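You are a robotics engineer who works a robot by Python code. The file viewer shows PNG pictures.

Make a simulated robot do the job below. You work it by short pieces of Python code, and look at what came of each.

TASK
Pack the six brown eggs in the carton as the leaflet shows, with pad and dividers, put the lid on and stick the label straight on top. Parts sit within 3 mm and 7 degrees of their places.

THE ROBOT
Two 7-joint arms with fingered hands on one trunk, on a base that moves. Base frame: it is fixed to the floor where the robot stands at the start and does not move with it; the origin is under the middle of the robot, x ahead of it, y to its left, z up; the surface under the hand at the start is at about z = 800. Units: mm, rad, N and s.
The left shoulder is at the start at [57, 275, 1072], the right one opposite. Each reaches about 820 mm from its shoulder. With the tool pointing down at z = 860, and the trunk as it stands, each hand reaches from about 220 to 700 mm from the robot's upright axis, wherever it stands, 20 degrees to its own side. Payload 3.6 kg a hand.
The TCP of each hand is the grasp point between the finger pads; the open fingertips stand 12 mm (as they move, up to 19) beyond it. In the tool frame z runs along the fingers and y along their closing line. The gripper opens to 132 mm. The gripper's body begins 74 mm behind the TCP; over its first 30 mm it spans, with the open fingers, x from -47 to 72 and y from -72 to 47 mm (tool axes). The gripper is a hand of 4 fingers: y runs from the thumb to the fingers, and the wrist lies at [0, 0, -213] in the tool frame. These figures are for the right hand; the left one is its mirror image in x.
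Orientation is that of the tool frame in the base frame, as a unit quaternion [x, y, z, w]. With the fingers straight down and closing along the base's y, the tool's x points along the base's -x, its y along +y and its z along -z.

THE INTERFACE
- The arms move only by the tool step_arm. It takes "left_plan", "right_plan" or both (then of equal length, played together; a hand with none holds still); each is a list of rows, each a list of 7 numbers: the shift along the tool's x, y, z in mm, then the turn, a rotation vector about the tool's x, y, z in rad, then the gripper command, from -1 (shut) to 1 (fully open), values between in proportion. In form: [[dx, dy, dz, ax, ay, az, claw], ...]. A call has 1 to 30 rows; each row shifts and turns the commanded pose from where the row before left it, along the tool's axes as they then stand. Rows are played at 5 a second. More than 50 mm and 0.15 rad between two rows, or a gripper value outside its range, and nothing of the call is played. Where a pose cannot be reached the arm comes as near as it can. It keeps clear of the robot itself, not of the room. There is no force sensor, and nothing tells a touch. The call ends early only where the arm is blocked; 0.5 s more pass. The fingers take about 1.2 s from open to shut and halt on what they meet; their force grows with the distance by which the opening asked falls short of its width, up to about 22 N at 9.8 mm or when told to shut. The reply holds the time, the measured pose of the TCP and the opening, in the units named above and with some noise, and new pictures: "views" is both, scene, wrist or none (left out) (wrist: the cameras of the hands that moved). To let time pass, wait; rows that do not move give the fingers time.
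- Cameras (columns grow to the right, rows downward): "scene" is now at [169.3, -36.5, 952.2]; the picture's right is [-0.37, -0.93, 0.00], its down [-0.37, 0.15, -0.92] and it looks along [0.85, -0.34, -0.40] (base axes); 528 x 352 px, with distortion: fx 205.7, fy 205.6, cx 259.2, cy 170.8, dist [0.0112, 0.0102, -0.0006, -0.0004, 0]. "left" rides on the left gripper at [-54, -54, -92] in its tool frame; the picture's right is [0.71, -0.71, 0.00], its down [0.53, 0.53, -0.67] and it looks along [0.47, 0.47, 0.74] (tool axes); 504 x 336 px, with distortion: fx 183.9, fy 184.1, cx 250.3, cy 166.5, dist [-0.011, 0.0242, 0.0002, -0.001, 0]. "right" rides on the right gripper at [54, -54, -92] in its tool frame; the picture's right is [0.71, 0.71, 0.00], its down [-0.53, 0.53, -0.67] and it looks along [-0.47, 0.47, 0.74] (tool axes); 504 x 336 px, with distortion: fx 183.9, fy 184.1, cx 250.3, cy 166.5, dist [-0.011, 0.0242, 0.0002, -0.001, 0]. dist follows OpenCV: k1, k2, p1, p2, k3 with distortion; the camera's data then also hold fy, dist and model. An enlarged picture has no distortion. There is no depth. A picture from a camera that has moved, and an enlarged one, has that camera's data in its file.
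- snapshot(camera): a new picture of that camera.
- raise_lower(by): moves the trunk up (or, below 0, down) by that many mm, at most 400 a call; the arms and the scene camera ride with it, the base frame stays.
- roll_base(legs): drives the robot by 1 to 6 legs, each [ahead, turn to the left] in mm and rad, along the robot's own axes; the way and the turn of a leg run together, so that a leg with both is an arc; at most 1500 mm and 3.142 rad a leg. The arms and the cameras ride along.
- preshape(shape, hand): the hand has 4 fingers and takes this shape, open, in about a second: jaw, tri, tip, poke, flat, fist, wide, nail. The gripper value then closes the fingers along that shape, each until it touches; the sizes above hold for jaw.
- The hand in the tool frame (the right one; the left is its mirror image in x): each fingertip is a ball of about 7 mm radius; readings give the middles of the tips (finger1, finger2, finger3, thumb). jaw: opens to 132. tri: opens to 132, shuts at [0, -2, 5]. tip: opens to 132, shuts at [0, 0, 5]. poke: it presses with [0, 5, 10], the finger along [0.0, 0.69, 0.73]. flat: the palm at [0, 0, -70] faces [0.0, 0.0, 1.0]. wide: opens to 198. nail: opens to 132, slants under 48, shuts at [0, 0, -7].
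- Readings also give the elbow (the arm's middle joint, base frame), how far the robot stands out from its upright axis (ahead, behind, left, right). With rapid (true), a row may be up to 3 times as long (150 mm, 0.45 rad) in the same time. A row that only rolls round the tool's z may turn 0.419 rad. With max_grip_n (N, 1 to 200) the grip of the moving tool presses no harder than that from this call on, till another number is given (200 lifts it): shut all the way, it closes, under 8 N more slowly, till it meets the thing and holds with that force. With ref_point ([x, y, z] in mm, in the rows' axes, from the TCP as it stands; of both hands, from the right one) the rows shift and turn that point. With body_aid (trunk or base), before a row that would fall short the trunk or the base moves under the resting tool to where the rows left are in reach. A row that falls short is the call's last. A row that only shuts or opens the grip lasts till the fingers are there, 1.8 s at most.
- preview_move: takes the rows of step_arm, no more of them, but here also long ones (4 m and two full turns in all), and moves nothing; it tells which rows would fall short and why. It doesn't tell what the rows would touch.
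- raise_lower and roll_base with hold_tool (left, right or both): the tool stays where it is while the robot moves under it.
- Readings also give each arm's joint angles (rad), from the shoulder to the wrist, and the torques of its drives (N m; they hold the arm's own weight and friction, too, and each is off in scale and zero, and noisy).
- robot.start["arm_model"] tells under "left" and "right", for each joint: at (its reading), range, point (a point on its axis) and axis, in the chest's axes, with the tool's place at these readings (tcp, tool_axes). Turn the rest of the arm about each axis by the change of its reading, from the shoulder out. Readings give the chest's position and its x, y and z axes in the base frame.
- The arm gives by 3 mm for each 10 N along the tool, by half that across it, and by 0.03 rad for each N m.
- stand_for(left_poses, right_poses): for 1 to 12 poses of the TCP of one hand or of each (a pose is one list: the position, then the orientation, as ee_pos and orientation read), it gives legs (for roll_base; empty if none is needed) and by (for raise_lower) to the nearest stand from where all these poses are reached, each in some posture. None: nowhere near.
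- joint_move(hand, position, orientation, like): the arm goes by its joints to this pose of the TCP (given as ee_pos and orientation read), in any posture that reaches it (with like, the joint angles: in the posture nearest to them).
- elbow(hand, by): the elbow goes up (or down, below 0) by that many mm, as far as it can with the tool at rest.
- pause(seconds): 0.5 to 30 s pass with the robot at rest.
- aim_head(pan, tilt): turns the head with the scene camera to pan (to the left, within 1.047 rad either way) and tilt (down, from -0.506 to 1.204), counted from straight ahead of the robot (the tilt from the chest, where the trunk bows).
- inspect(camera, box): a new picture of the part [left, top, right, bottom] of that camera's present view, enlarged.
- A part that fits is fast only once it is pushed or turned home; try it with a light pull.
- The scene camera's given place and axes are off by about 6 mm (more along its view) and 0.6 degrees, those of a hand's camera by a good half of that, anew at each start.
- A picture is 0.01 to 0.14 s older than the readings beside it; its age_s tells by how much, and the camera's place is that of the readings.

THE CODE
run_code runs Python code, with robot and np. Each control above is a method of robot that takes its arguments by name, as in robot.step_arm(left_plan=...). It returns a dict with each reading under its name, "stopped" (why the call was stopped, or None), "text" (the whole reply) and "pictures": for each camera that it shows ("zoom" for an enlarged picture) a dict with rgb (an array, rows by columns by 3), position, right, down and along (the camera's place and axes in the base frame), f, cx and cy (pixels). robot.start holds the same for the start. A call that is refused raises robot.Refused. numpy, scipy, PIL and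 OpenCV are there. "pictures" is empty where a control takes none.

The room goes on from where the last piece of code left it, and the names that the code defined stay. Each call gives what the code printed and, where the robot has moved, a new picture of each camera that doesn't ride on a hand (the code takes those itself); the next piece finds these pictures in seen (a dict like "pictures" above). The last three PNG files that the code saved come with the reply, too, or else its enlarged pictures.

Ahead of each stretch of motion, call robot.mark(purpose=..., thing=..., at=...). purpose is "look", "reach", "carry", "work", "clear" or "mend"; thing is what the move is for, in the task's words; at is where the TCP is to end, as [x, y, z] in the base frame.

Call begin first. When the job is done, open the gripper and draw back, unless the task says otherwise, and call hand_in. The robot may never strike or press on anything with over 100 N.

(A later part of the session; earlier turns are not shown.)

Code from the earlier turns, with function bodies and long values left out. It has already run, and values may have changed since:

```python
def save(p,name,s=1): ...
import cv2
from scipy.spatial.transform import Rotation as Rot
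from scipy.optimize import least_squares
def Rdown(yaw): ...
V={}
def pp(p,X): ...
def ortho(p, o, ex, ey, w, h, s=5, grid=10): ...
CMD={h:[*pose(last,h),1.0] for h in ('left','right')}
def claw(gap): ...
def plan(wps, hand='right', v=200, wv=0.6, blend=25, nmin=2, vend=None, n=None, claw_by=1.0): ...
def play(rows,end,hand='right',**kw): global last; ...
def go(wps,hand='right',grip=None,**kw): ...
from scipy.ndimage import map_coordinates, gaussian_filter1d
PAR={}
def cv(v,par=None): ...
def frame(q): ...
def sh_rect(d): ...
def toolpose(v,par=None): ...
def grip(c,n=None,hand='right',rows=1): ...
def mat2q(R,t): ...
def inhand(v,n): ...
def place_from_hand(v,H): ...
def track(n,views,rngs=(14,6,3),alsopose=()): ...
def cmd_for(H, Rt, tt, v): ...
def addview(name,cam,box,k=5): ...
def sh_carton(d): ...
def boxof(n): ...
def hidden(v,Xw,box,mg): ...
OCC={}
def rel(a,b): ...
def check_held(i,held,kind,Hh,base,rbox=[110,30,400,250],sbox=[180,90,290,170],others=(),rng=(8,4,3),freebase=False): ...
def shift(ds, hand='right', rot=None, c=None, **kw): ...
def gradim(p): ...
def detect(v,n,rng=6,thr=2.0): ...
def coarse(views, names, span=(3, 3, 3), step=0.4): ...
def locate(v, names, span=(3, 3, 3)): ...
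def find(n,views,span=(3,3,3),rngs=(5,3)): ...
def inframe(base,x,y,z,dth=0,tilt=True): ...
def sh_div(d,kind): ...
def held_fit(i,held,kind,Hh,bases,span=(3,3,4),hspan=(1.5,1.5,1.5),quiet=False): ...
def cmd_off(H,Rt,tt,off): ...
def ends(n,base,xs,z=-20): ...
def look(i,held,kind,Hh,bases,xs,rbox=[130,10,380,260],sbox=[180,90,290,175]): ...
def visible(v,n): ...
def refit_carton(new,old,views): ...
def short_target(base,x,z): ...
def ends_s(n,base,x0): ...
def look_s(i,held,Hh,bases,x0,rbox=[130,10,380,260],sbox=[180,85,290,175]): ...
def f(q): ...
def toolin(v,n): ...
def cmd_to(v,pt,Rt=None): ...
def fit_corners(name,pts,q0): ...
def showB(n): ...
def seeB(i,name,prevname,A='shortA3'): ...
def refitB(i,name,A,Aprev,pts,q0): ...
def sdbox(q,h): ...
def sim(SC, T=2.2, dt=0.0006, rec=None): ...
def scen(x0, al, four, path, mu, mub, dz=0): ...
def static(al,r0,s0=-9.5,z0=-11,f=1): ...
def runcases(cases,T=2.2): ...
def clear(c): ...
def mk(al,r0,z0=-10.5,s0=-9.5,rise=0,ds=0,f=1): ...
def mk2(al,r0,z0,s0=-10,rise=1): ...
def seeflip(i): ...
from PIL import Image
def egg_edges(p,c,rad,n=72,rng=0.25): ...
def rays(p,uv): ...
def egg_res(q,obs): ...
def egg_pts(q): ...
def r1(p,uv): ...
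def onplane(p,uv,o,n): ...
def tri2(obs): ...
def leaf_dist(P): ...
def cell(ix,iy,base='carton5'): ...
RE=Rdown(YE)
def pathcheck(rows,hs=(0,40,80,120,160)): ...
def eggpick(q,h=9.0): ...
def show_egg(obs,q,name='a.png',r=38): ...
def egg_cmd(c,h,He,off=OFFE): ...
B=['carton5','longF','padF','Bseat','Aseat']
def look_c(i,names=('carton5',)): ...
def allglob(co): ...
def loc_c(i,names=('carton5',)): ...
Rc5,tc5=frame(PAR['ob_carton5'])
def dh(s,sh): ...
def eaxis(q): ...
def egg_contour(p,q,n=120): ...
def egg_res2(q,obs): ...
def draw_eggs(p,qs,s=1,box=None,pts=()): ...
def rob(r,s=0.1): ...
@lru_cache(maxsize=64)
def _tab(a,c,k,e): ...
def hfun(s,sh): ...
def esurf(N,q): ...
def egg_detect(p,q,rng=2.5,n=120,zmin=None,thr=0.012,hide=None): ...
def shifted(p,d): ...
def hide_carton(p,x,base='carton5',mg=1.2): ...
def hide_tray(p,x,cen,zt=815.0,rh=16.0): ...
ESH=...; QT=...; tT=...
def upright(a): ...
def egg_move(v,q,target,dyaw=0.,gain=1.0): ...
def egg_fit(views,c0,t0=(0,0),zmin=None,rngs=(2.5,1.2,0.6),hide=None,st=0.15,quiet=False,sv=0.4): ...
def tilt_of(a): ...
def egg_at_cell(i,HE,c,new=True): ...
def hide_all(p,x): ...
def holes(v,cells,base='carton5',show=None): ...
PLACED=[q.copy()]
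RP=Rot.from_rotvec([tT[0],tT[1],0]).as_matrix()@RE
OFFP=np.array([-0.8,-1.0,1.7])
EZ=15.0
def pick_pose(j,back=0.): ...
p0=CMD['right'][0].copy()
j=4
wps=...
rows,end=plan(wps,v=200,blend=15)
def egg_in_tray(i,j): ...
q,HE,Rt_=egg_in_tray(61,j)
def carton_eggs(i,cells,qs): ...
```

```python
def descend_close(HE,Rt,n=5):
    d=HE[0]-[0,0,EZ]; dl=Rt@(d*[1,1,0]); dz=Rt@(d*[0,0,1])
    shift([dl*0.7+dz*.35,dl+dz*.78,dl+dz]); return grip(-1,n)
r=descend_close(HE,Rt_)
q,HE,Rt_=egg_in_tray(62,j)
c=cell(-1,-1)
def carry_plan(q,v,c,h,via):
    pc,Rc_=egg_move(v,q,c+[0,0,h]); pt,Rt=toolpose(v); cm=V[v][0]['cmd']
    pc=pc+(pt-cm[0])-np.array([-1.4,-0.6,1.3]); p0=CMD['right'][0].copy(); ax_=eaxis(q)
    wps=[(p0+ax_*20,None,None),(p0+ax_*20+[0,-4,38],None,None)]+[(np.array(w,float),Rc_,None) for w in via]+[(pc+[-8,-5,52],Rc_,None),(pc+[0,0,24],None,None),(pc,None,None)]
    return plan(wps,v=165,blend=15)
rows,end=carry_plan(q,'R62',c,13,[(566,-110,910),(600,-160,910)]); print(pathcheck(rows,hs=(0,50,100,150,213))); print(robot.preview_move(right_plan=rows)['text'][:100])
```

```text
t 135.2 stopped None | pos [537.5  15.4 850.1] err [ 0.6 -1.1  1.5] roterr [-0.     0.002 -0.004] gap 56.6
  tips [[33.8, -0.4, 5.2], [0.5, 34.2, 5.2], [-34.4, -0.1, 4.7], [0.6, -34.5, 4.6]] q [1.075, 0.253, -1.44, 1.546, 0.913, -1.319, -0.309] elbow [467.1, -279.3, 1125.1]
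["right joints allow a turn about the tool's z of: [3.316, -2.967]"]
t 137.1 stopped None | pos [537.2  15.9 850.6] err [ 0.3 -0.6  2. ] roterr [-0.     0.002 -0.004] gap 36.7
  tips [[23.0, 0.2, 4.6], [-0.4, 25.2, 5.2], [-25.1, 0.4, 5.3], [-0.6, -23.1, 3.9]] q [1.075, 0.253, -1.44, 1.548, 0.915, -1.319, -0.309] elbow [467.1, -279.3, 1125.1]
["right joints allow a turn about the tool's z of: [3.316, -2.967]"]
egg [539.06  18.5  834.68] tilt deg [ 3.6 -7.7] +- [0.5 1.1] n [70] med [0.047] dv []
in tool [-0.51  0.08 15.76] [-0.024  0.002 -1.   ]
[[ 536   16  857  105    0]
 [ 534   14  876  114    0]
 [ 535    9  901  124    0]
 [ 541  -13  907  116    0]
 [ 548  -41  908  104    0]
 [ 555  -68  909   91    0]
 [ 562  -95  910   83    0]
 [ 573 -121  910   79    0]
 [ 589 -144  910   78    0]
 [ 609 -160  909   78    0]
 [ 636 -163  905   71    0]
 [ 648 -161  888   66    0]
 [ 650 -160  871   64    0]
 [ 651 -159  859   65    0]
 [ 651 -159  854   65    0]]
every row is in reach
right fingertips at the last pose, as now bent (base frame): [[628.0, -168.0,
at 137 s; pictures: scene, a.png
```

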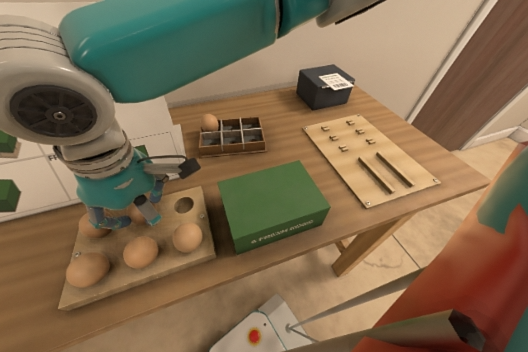

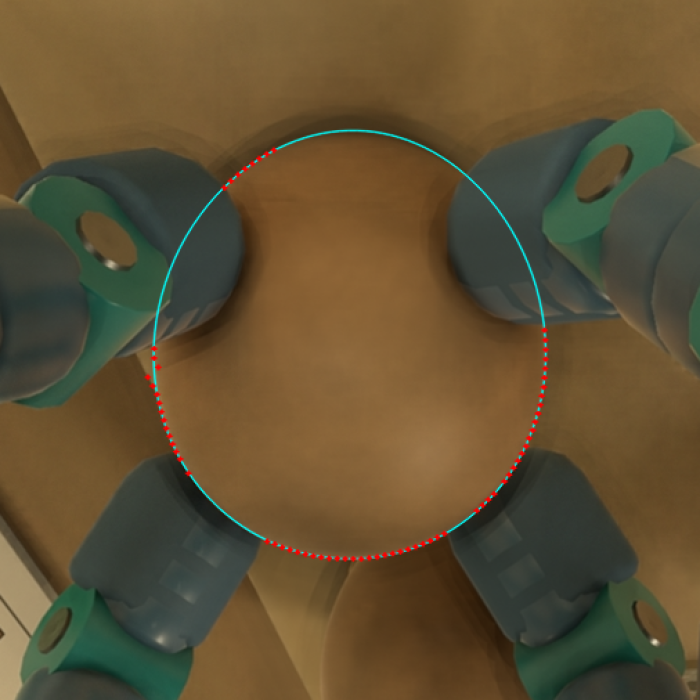

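```python
q[7:]=(q[7:]+tT)/2
rows,end=carry_plan(q,'R62',c,13,[(566,-110,910),(600,-160,910)])
robot.mark(purpose='carry',thing='egg 2',at=[float(c[0]),float(c[1]),847.])
r=play(rows,end)
q,HE=egg_at_cell(63,HE,c); save(V['S63'][0],'b.png',2); save(V['R63'][0],'c.png')
```

```text
t 140.6 stopped None | pos [ 649.7 -161.5  854.7] err [-1.1 -2.1  0.8] roterr [-0.003 -0.001 -0.004] gap 36.2
  tips [[23.0, 0.2, 4.6], [0.9, 24.6, 5.0], [-25.1, 0.4, 5.3], [-0.1, -23.3, 5.4]] q [1.075, 0.557, -1.319, 1.295, 1.237, -1.283, -0.911] elbow [465.4, -372.4, 1160.5]
["right joints allow a turn about the tool's z of: [4.712, -2.094]"]
R63 [ 1.728  0.041 -0.13   0.001  0.003  0.001]
S63 [-0.059  0.449 -0.228 -0.001 -0.001  0.   ]
egg [ 649.29 -159.06  838.93] tilt deg [-1.7  1.1] +- [0.2 0.2] n [87, 84] med [0.046, 0.004] dv [[0.35, -0.16, 0.22]]
in tool [-0.57  0.23 16.57] [-0.036  0.019 -0.999] true-cmd [-2.19 -0.1   1.62] 
centre in cell [-0.19 -0.95 12.51] at pad level [ 0.74 -1.03]
at 141 s; pictures: scene, a.png, b.png, c.png
```

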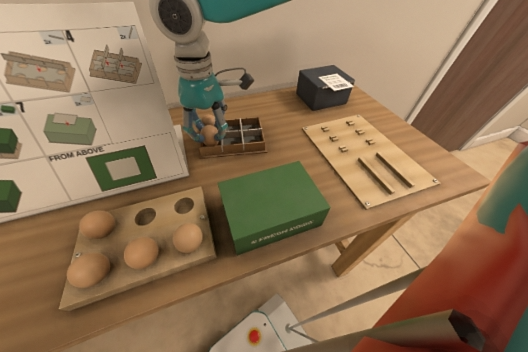

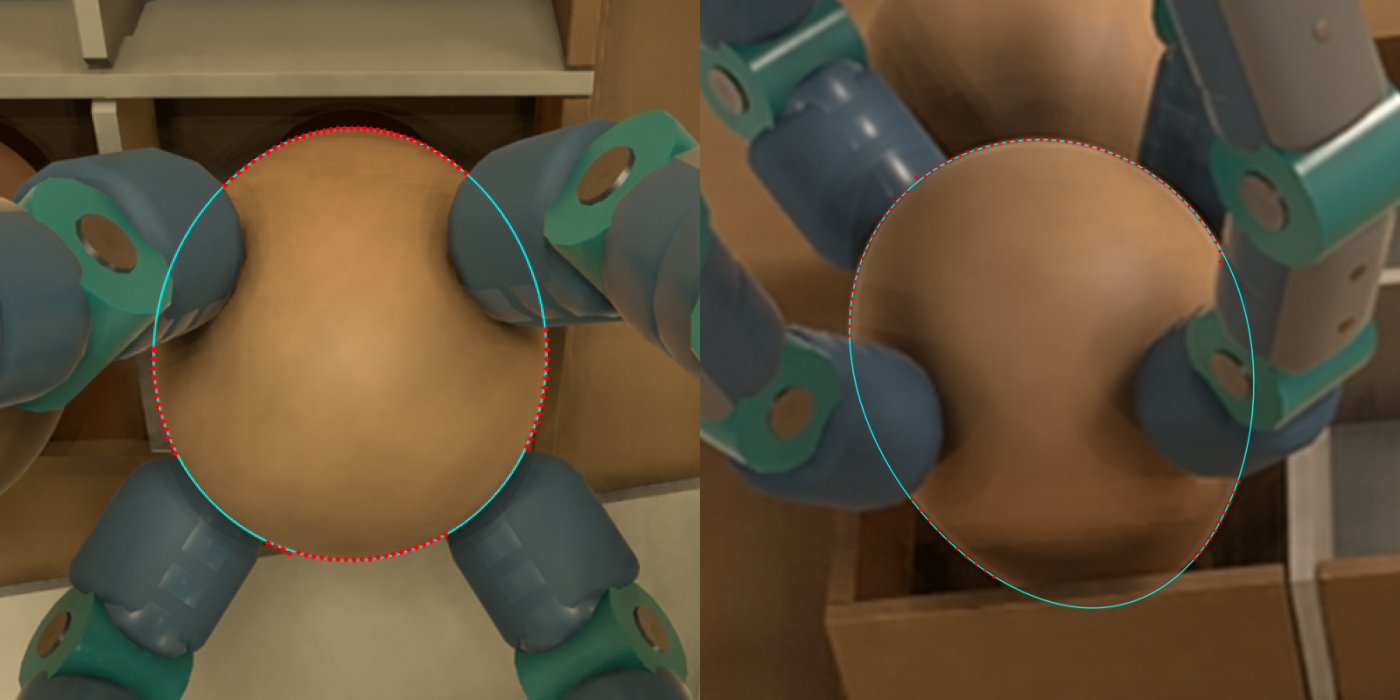

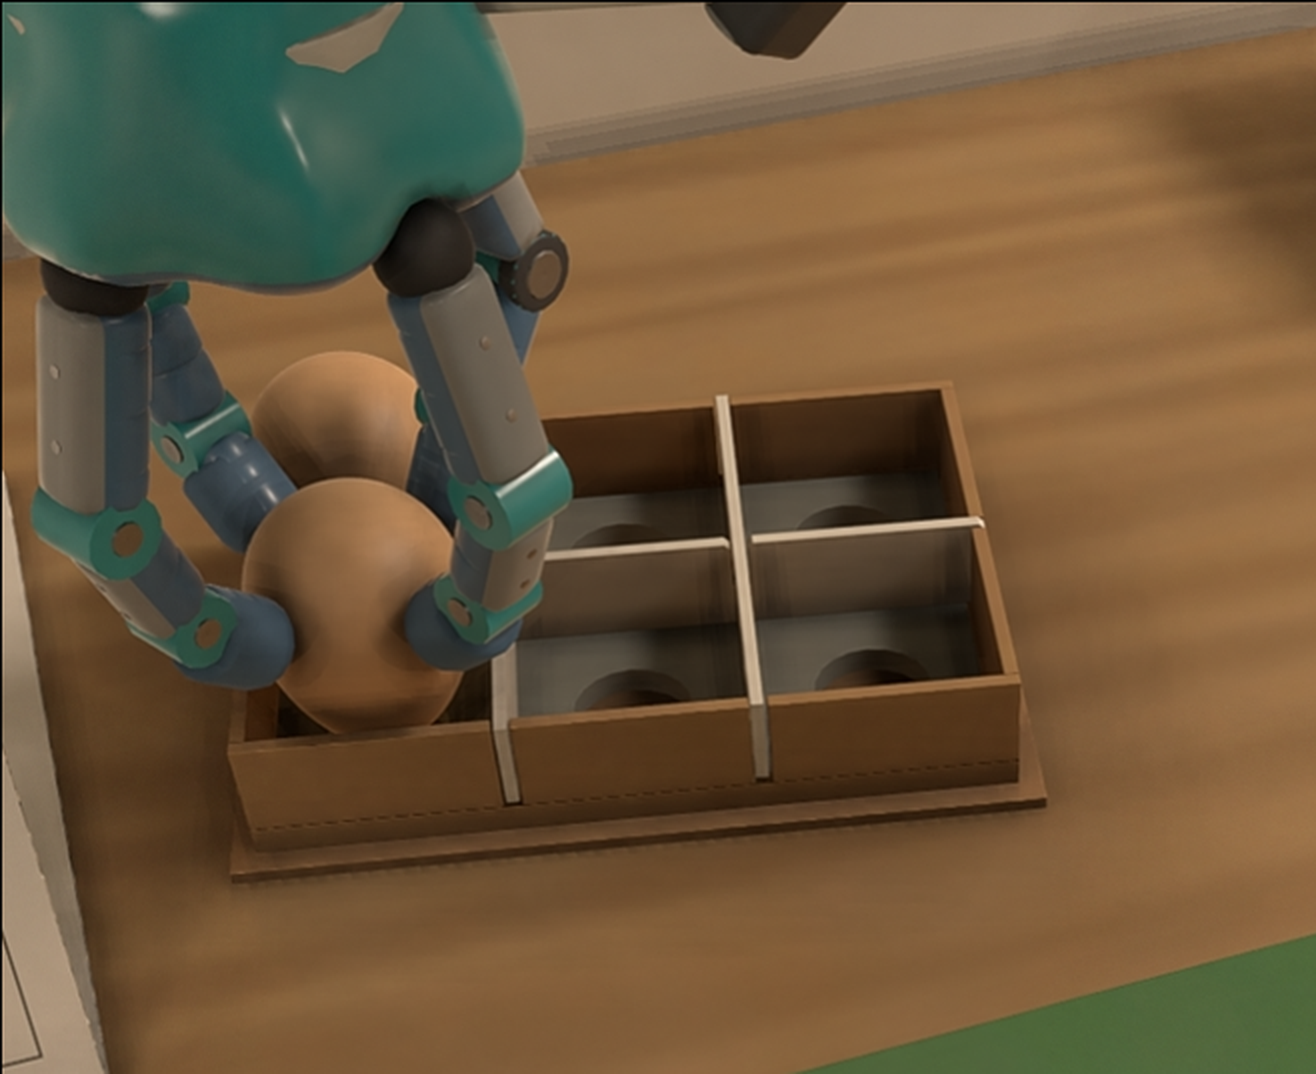

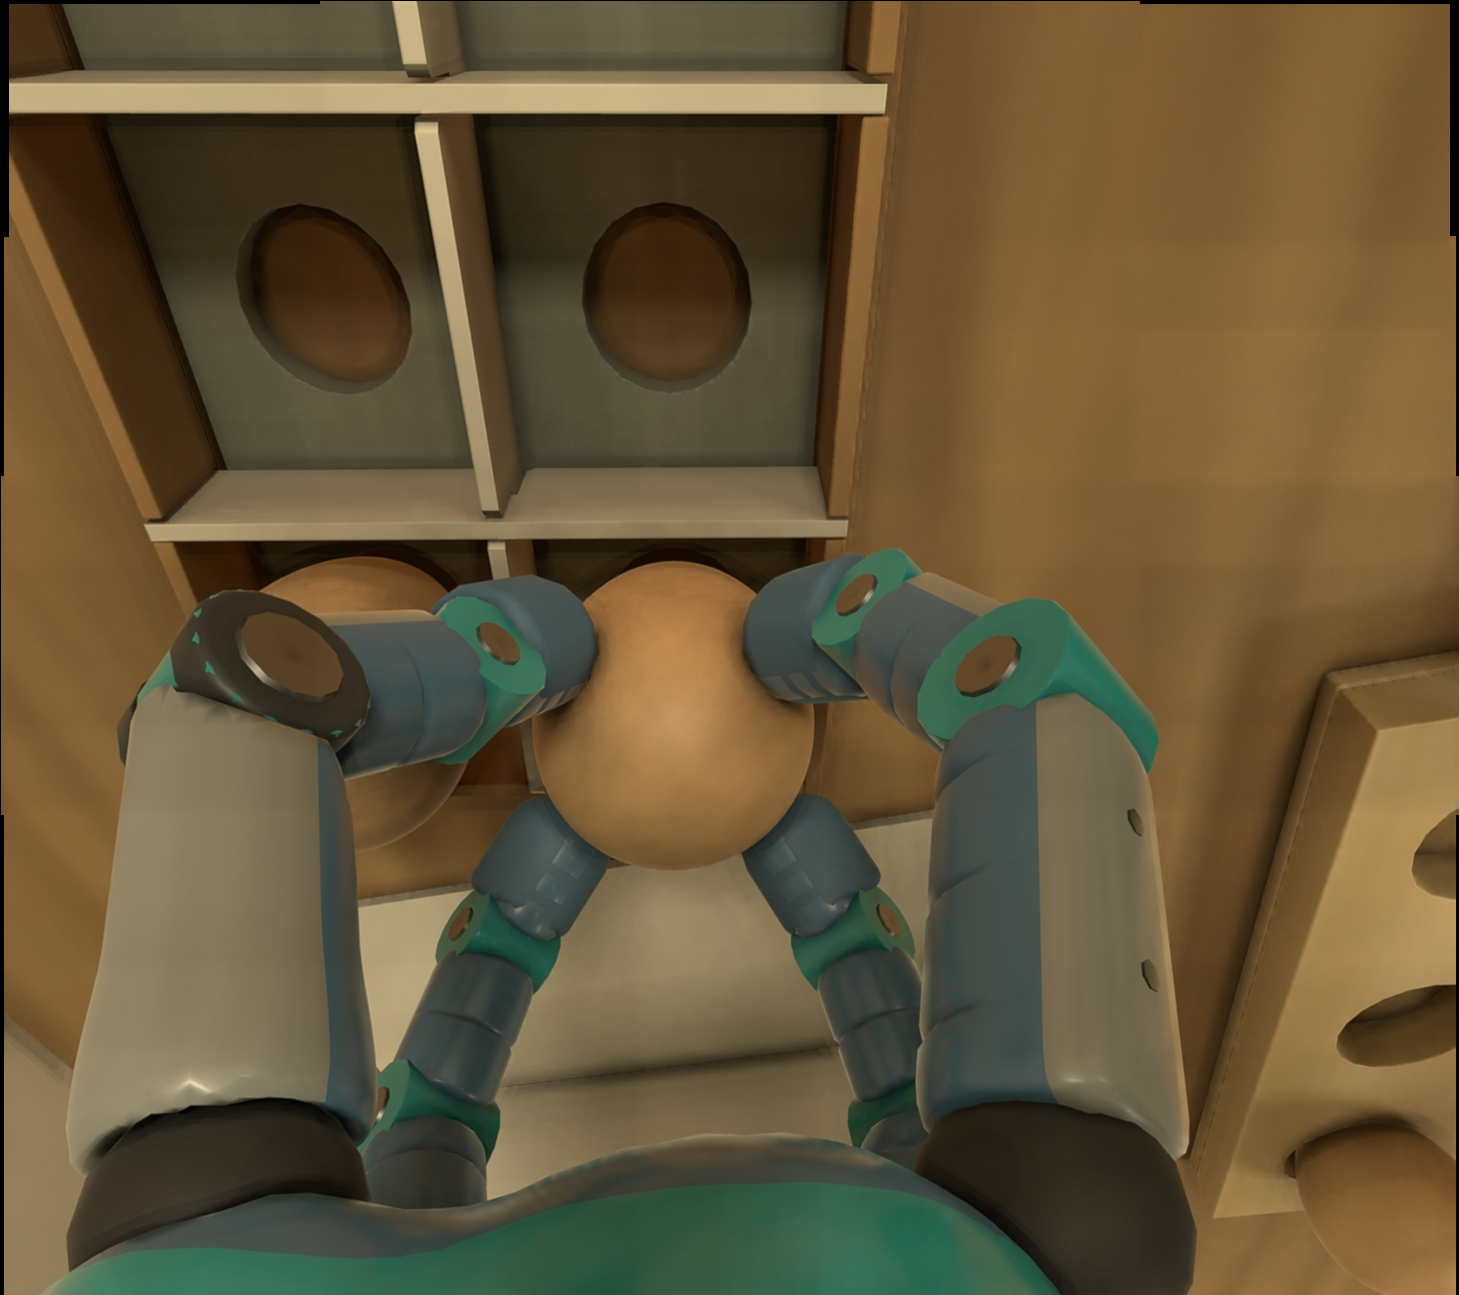

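```python
HO=Rc5@np.array([0,-0.3,0])
pc,Rc_=egg_move('R63',q,c+HO+[0,0,5.0],gain=0.9)
r=go([(pc,Rc_,None)],n=4)
q,HE=egg_at_cell(64,HE,c)
p=cv('R63'); cc=cell(0,1)+[0,0,-20.2]
ims=[]
for t_ in (4,5,6):
    im=ortho(p,cc-[0,0,t_],Rc5[:,0],Rc5[:,1],36,36,14,10).copy(); cv2.circle(im,(int((18-0.1)*14*16),int((18+0.3)*14*16)),int(11.88*14*16),(0,255,255),1,cv2.LINE_AA,4); ims.append(np.clip(im*1.0,0,255).astype(np.uint8))
Image.fromarray(np.hstack(ims)).save('b.png')
```

```text
t 141.9 stopped None | pos [ 650.  -163.   848.6] err [-1.  -2.7  2.3] roterr [-0.004  0.002 -0.001] gap 36.0
  tips [[23.0, 0.2, 4.6], [0.9, 24.6, 5.0], [-25.1, 0.4, 5.3], [-0.1, -23.3, 5.4]] q [1.052, 0.567, -1.316, 1.3, 1.223, -1.244, -0.92] elbow [465.3, -373.4, 1151.0]
["right joints allow a turn about the tool's z of: [4.712, -2.094]"]
R64 [ 0.817 -0.099  0.701  0.     0.003 -0.   ]
S64 [-0.007  0.39  -0.188 -0.001 -0.001  0.   ]
egg [ 650.09 -160.07  832.12] tilt deg [-0.7  0. ] +- [0.2 0.3] n [67, 76] med [0.036, 0.003] dv [[0.15, -0.01, 0.13]]
in tool [-0.59  0.18 16.11] [-0.037  0.028 -0.999] true-cmd [-1.89 -0.58  1.87] 
centre in cell [0.33 0.22 5.7 ] at pad level [0.61 0.36]
at 142 s; pictures: scene, a.png, b.png
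```

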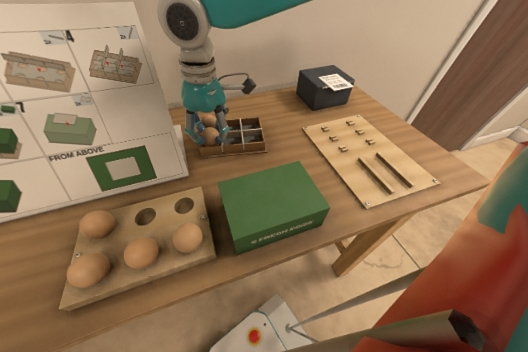

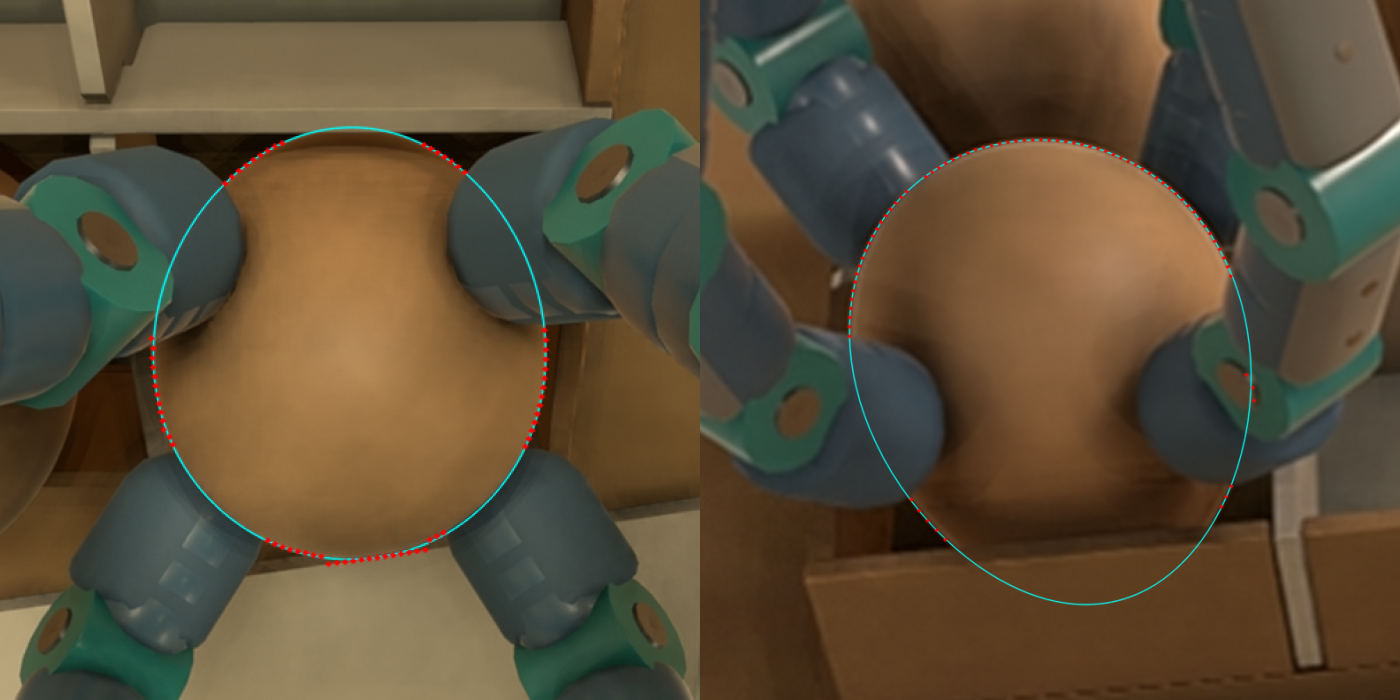

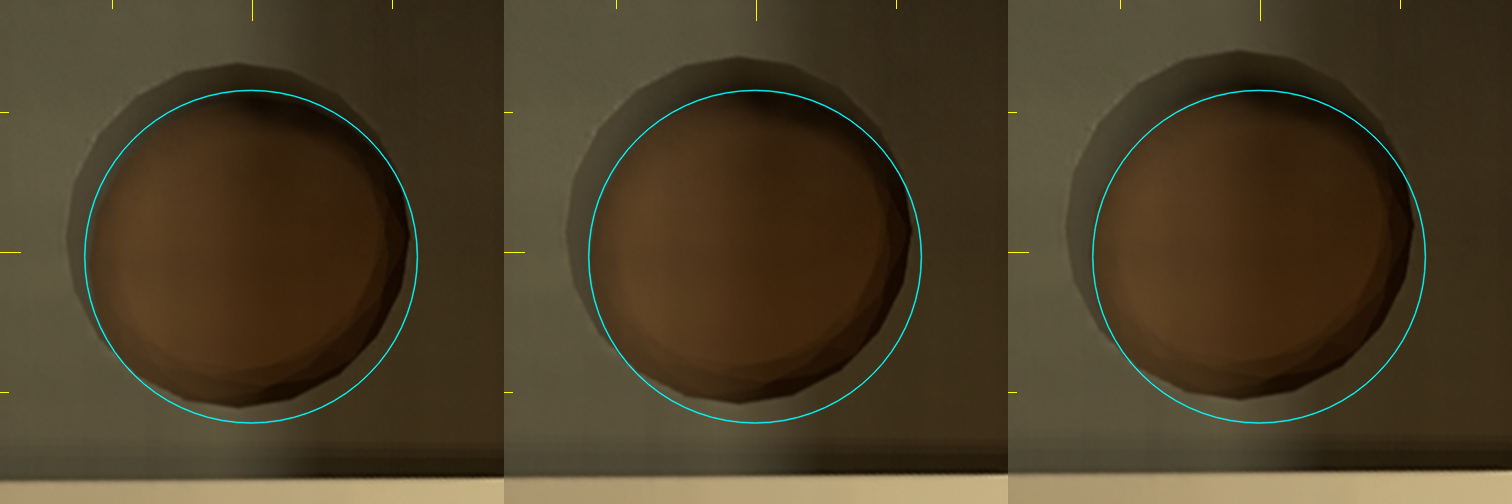

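```python
robot.mark(purpose='clear',thing='egg 2',at=[float(c[0]),float(c[1]),885.])
r=grip(-1,1)
q,HE=egg_at_cell(65,HE,c)
r=grip(claw(42))
q,HE_=egg_at_cell(66,HE,c)
```

```text
t 142.6 stopped None | pos [ 649.7 -163.1  848.5] err [-1.3 -2.8  2.2] roterr [-0.006  0.001 -0.001] gap 37.7
  tips [[24.3, -0.7, 6.3], [0.6, 25.5, 5.2], [-25.8, 0.5, 4.7], [-0.3, -23.6, 4.1]] q [1.052, 0.567, -1.316, 1.3, 1.223, -1.244, -0.918] elbow [465.3, -373.4, 1151.0]
["right joints allow a turn about the tool's z of: [4.712, -2.094]"]
R65 [ 0.857 -0.123  0.636 -0.     0.003 -0.   ]
S65 [ 0.004  0.429 -0.183 -0.001 -0.001  0.001]
egg [ 649.89 -160.12  832.13] tilt deg [-0.5 -0.2] +- [0.2 0.3] n [72, 75] med [0.034, 0.003] dv [[0.16, -0.06, 0.13]]
in tool [-0.73  0.29 16.08] [-0.031  0.026 -0.999] true-cmd [-2.18 -0.77  1.85] 
centre in cell [0.47 0.07 5.71] at pad level [0.62 0.28]
t 143.3 stopped None | pos [ 649.6 -162.3  847.1] err [-1.4 -2.   0.8] roterr [-0.005  0.004 -0.005] gap 39.1
  tips [[26.2, -0.2, 6.3], [-0.7, 26.6, 4.5], [-27.9, 0.1, 6.7], [0.3, -25.7, 4.9]] q [1.052, 0.567, -1.316, 1.299, 1.223, -1.244, -0.92] elbow [465.3, -373.4, 1151.0]
["right joints allow a turn about the tool's z of: [4.712, -2.094]"]
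R66 [ 0.597  0.534  1.573  0.     0.004 -0.002]
S66 [-0.036  0.4   -0.267 -0.001 -0.001  0.001]
egg [ 650.26 -160.53  832.02] tilt deg [ 0.3 -0.1] +- [0.2 0.3] n [80, 80] med [0.033, 0.003] dv [[0.16, -0.08, 0.07]]
in tool [-0.92  0.09 15.1 ] [-0.03   0.013 -0.999] true-cmd [-2.02 -1.03  0.75] 
centre in cell [0.66 0.59 5.6 ] at pad level [0.54 0.55]
at 143 s; pictures: scene, a.png
```

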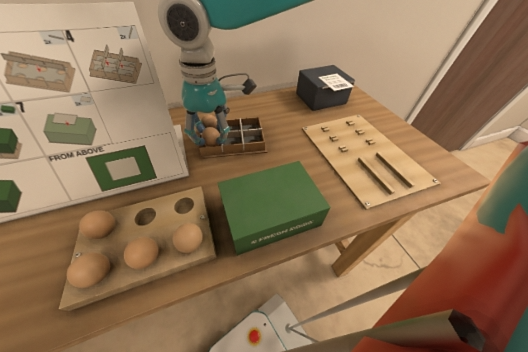

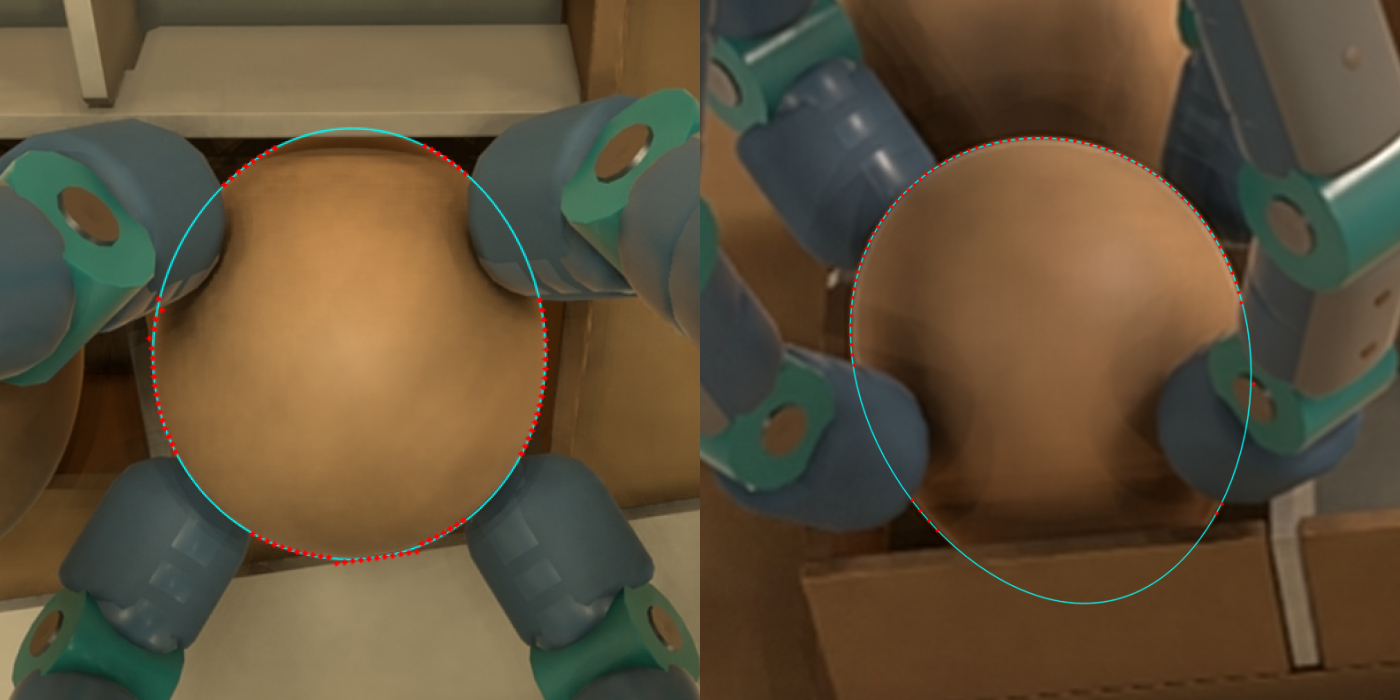

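```python
r=grip(claw(46))
q,HE_=egg_at_cell(67,HE_,c)
```

```text
t 144.0 stopped None | pos [ 648.8 -161.8  847.5] err [-2.2 -1.5  1.2] roterr [-0.003  0.004 -0.005] gap 43.2
  tips [[30.0, 0.2, 6.1], [-0.3, 28.8, 4.8], [-30.3, -0.5, 5.9], [-0.3, -29.1, 5.4]] q [1.052, 0.565, -1.316, 1.299, 1.223, -1.244, -0.918] elbow [465.3, -373.4, 1151.0]
["right joints allow a turn about the tool's z of: [4.712, -2.094]"]
R67 [ 0.197  0.23   0.751 -0.     0.003 -0.   ]
S67 [-0.062  0.462 -0.116 -0.001 -0.001  0.001]
egg [ 649.99 -161.24  833.2 ] tilt deg [ 1.6 -4.5] +- [0.3 0.4] n [98, 90] med [0.207, 0.05] dv [[0.78, -0.62, 0.5]]
in tool [-0.55 -1.15 14.13] [ 0.052  0.015 -0.999] true-cmd [-2.28 -0.42  1.  ] 
centre in cell [1.42 0.67 6.79] at pad level [-0.22  2.22]
at 144 s; pictures: scene, a.png
```

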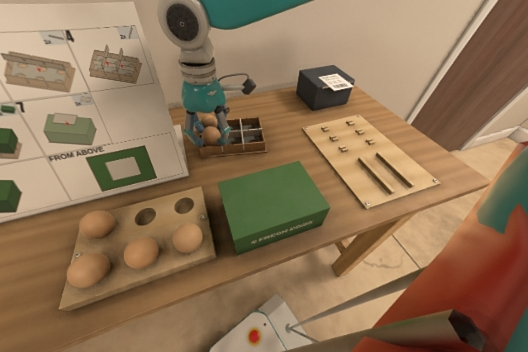

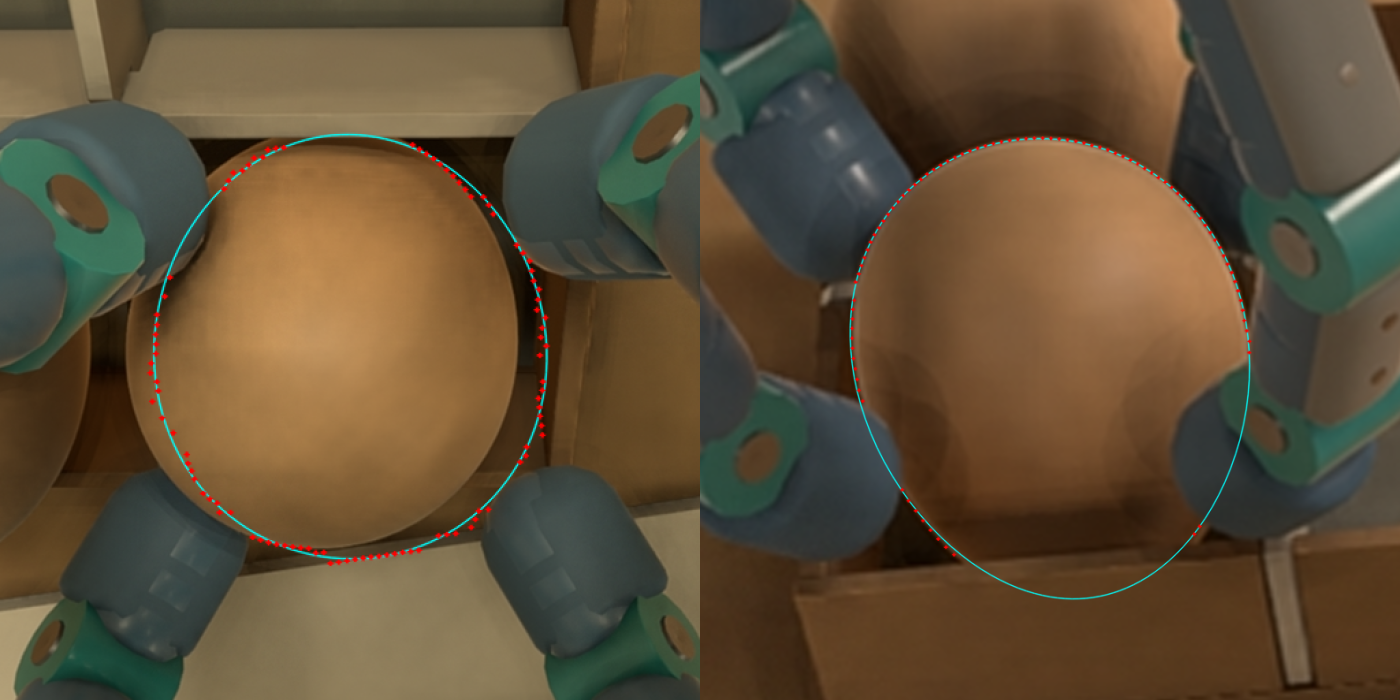

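```python
def egg_score(ps_,q,hide):
    sc=0
    for p in ps_:
        X_,N=egg_contour(p,q,60); im=p['rgb']
        a=pp(p,X_-0.45*N); b=pp(p,X_+0.45*N)
        ok=(np.minimum(a,b).min(1)>1)&(np.maximum(a,b)[:,0]<im.shape[1]-2)&(np.maximum(a,b)[:,1]<im.shape[0]-2)
        a=a[ok].round().astype(int); b=b[ok].round().astype(int)
        ca=im[a[:,1],a[:,0]].astype(float); cb=im[b[:,1],b[:,0]].astype(float)
        egg=(ca[:,0]>1.25*ca[:,1])&(ca[:,1]>1.15*ca[:,2])
        sc+=(np.minimum(np.linalg.norm(ca-cb,axis=1)/(ca.sum(1)+30),0.12)*egg).sum()
    return sc
def seated(views,c,span=4.6,quiet=False):
    ps_=[cv(v) for v in views]; best=(-1,None)
    for x in np.arange(-span,span+.01,0.4):
        for y in np.arange(-span,span+.01,0.4):
            d=Rc5@np.array([x,y,0]); a=np.r_[d[:2]/31.,0]; a[2]=np.sqrt(1-a@a)
            q=np.r_[c+d+[0,0,5.6-20*(1-a[2])],ESH,tilt_of(a)]; s=egg_score(ps_,q,None)
            if s>best[0]: best=(s,q)
    q=best[1]; q,ob=egg_fit(views,q[:3],q[7:],rngs=(0.9,0.6,0.5),hide=hide_all,st=0.05,quiet=quiet)
    a=Rc5.T@eaxis(q); o=Rc5.T@(q[:3]-c)
    print('   centre in cell',o.round(2),'lean (carton axes) deg',np.degrees(a[:2]).round(1),'total',np.degrees(np.arccos(a[2])).round(1),'tip curvature centre',(o-21*a)[:2].round(2),'mid',(o-4.5*a)[:2].round(2))
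    return q,ob
q,ob=seated(['R67','S67'],c); show_egg(ob,q)
for i in (60,): seated(['R%d'%i,'S%d'%i],cell(-1,1))
for i in (66,): seated(['R%d'%i,'S%d'%i],c)
```

```text
egg [ 652.58 -162.62  831.72] tilt deg [4.3 4.4] +- [0.2 0.3] n [101, 88] med [0.048, 0.046] dv [[0.46, -0.05, 0.02]]
   centre in cell [1.45 3.61 5.3 ] lean (carton axes) deg [1.8 5.8] total 6.1 tip curvature centre [0.8  1.47] mid [1.31 3.15]
egg [ 697.43 -180.15  831.45] tilt deg [-2.5  9.3] +- [0.2 0.2] n [138, 76] med [0.049, 0.099] dv [[0.24, -0.3, -0.09]]
   centre in cell [-3.64  3.06  5.03] lean (carton axes) deg [-6.4  7. ] total 9.6 tip curvature centre [-1.28  0.48] mid [-3.14  2.5 ]
egg [ 650.26 -160.53  832.03] tilt deg [ 0.2 -0.2] +- [0.2 0.3] n [80, 80] med [0.037, 0.005] dv [[0.15, -0.08, 0.08]]
   centre in cell [0.67 0.59 5.61] lean (carton axes) deg [ 0.3 -0. ] total 0.3 tip curvature centre [0.56 0.6 ] mid [0.64 0.59]
at 144 s; pictures: a.png
```

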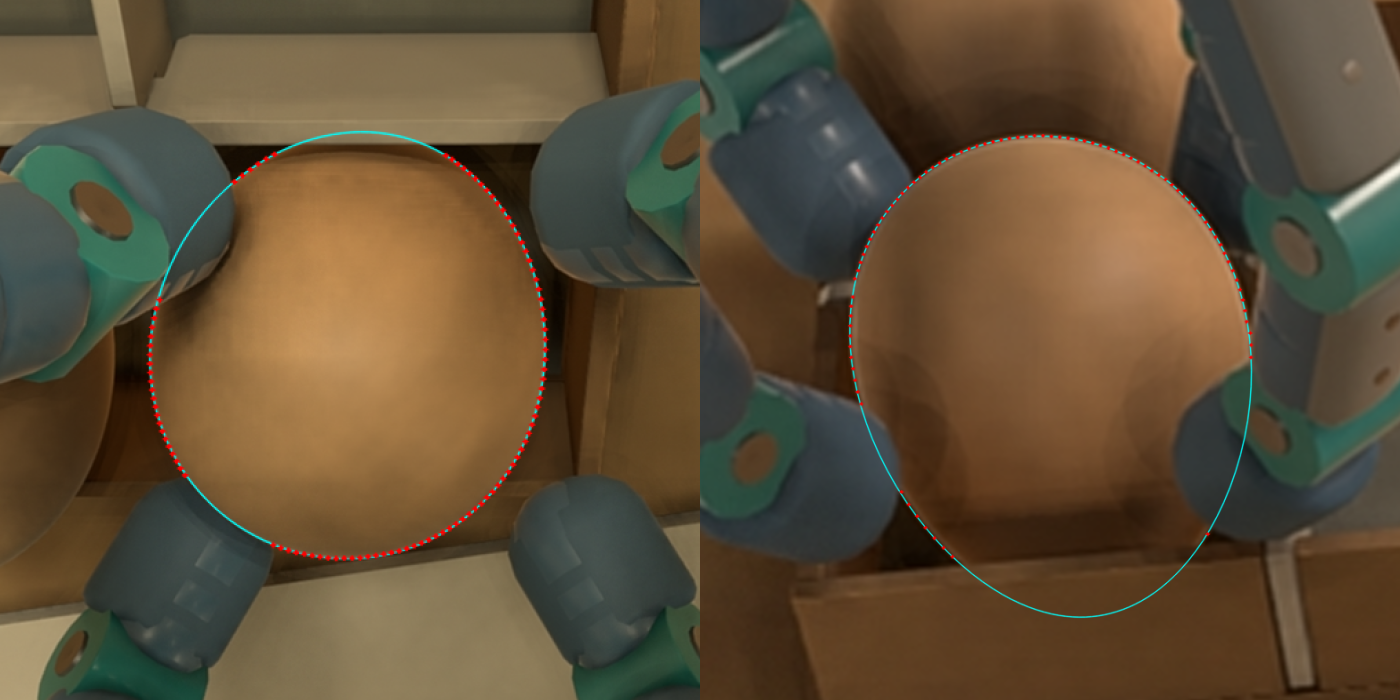

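```python
r=grip(claw(50.5))
def rest(i,c):
    addview('R%d'%i,'right',[110,0,400,260],5); addview('S%d'%i,'scene',[180,85,290,175],6)
    loc_c(i,['carton5','Bseat','Aseat'])
    q,ob=seated(['R%d'%i,'S%d'%i],c); show_egg(ob,q); pt,Rt=toolpose('R%d'%i); print('   in tool',(Rt.T@(q[:3]-pt)).round(2)); return q
q=rest(68,c); save(V['R68'][0],'b.png'); holes('R68',[(0,1),(0,-1)])
```

```text
t 144.7 stopped None | pos [ 648.9 -161.8  847.6] err [-2.1 -1.5  1.3] roterr [-0.003  0.004 -0.005] gap 48.8
  tips [[31.8, 0.1, 6.1], [0.3, 32.4, 5.1], [-30.6, 0.0, 5.5], [0.1, -31.9, 6.7]] q [1.052, 0.565, -1.316, 1.3, 1.223, -1.244, -0.918] elbow [465.3, -373.4, 1151.0]
["right joints allow a turn about the tool's z of: [4.712, -2.094]"]
R68 [ 0.292  0.403  0.577 -0.     0.003 -0.   ]
S68 [-0.082  0.381 -0.08  -0.001 -0.001  0.001]
egg [ 652.46 -162.82  831.83] tilt deg [4.5 4.4] +- [0.2 0.2] n [110, 95] med [0.048, 0.045] dv [[0.48, -0.09, -0.21]]
   centre in cell [1.69 3.59 5.41] lean (carton axes) deg [2.  5.9] total 6.3 tip curvature centre [0.95 1.41] mid [1.53 3.13]
   in tool [-2.34 -3.36 15.88]
R68 (0, 1) [-0.11 -0.18 11.88] 96 0.035
R68 (0, -1) [ 0.08 -0.1  11.88] 96 0.042
at 145 s; pictures: scene, a.png, b.png
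```

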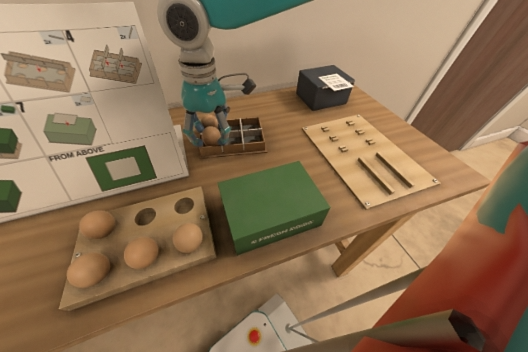

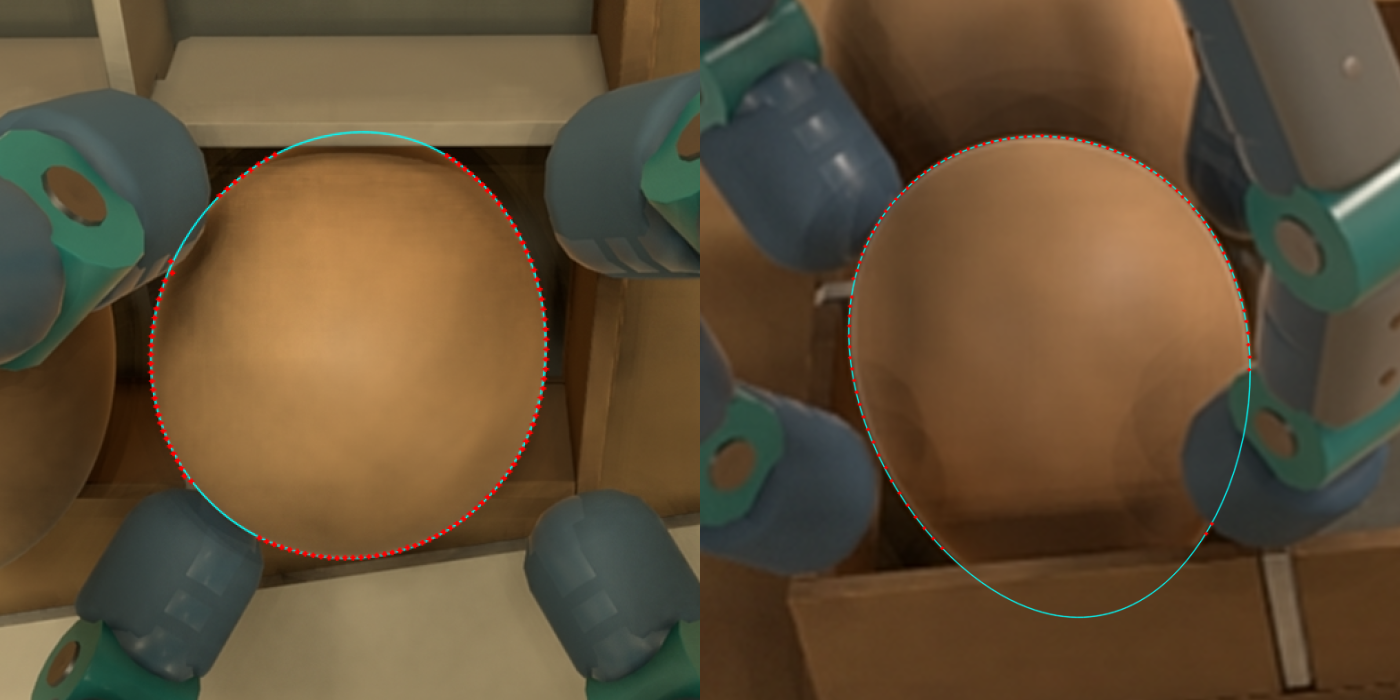

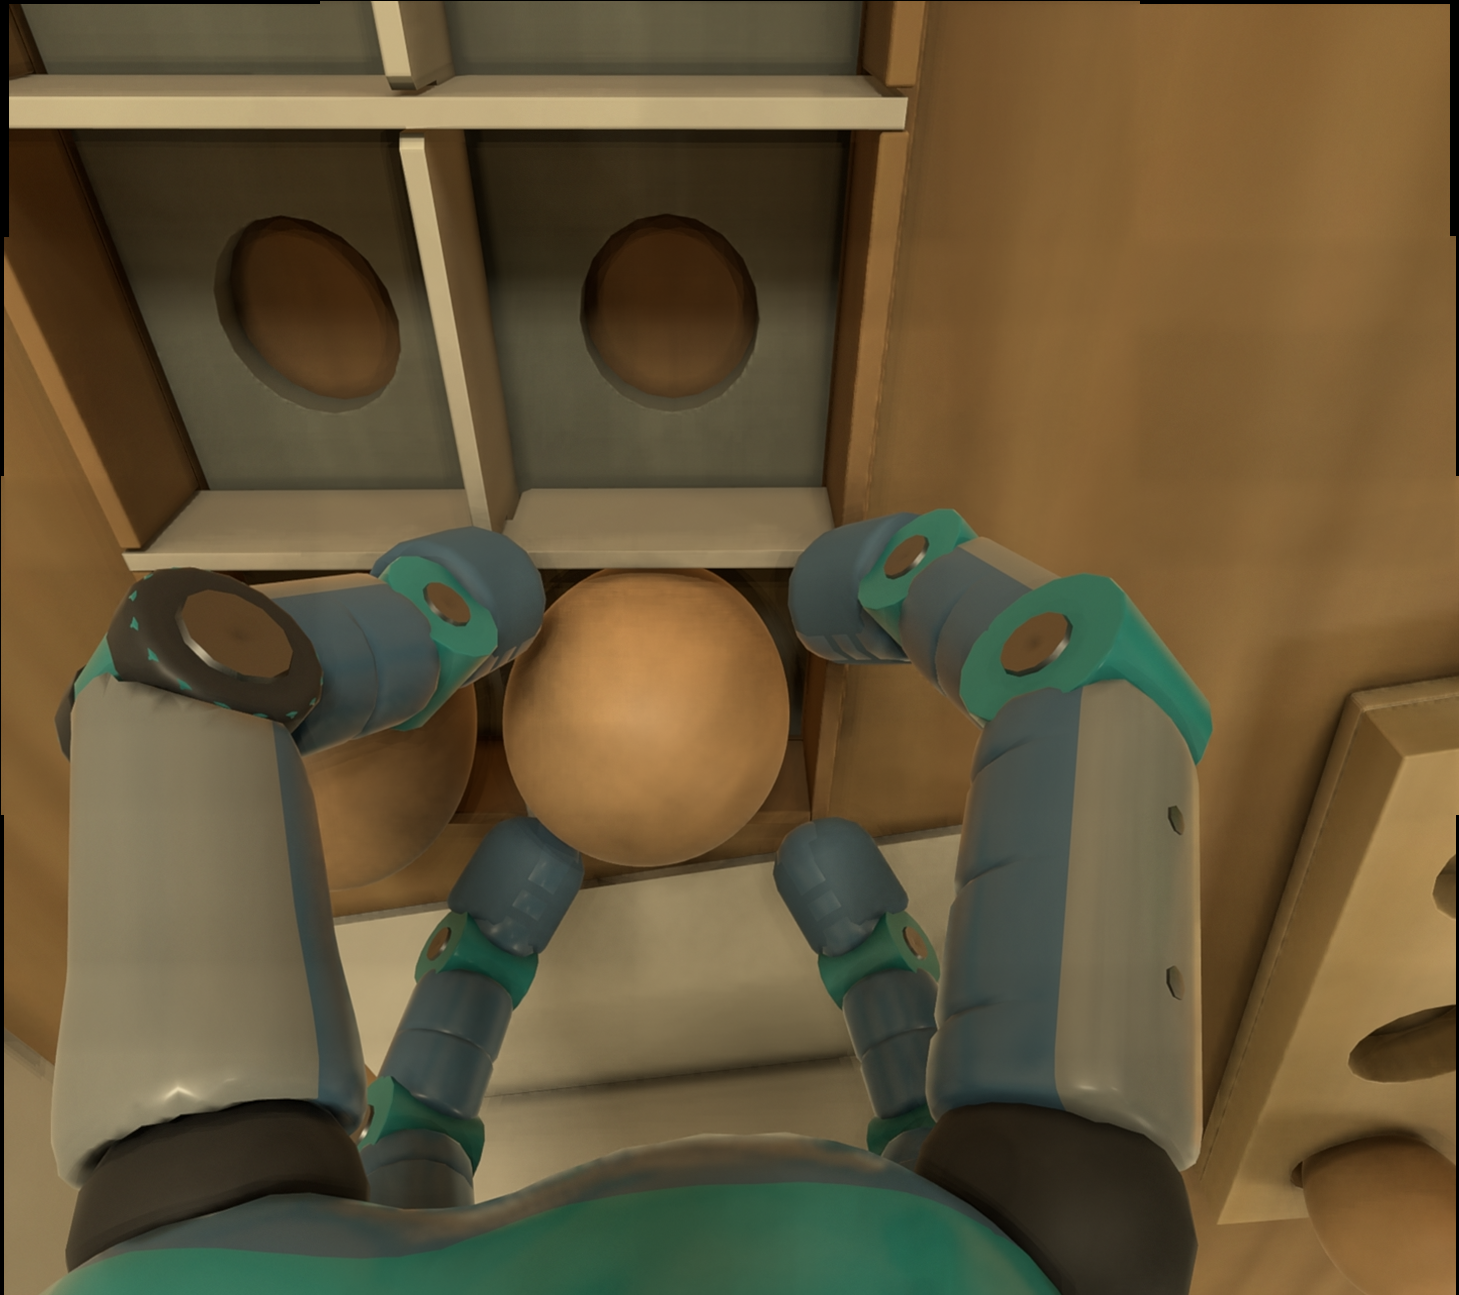

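```python
def tiltR(t): return Rot.from_rotvec([t[0],t[1],0]).as_matrix()
def regrip_pose(v,q,gain):
    pt,Rt=toolpose(v); pc,Rc=V[v][0]['cmd'][:2]; Rn=tiltR(q[7:]*gain)@RE
    return q[:3]-Rn[:,2]*15.5-(pt-pc),Rn
robot.mark(purpose='mend',thing='egg 2',at=[float(c[0]),float(c[1]),847.])
pc,Rn=regrip_pose('R68',q,0.75)
r=go([(pc,Rn,None)],n=3); r=grip(-1,4)
q=rest(69,c); pt,Rt_=toolpose('R69'); HE=(Rt_.T@(q[:3]-pt),Rt_.T@eaxis(q)); print(HE)
```

```text
t 145.5 stopped None | pos [ 655.2 -164.4  847.2] err [-0.4 -1.1  1.3] roterr [0.003 0.003 0.005] gap 48.5
  tips [[31.8, 0.1, 6.1], [0.3, 32.4, 5.1], [-30.6, 0.0, 5.5], [0.1, -31.9, 6.7]] q [1.058, 0.534, -1.281, 1.173, 1.333, -1.276, -1.056] elbow [464.1, -365.1, 1152.5]
["right joints allow a turn about the tool's z of: [4.189, -1.92]"]
t 146.8 stopped None | pos [ 655.  -164.1  847.2] err [-0.6 -0.8  1.3] roterr [0.003 0.001 0.005] gap 34.0
  tips [[23.6, -0.1, 6.3], [0.1, 25.0, 4.5], [-25.3, -0.7, 5.9], [-0.2, -22.6, 5.6]] q [1.056, 0.534, -1.281, 1.175, 1.332, -1.276, -1.056] elbow [464.1, -365.1, 1152.5]
["right joints allow a turn about the tool's z of: [4.189, -1.92]"]
R69 [-0.431 -1.041  1.329  0.003  0.003 -0.001]
S69 [-0.05   0.475 -0.256 -0.001 -0.001  0.001]
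egg [ 652.61 -162.32  831.66] tilt deg [3.7 5.2] +- [0.2 0.3] n [63, 77] med [0.05, 0.003] dv [[0.34, -0.11, 0.12]]
   centre in cell [1.17 3.49 5.24] lean (carton axes) deg [0.9 6.3] total 6.4 tip curvature centre [0.84 1.17] mid [1.1 3. ]
   in tool [ 0.   0.5 15.4]
(array([ 0.001,  0.5  , 15.405]), array([-0.026, -0.015, -1.   ]))
at 147 s; pictures: scene, a.png
```

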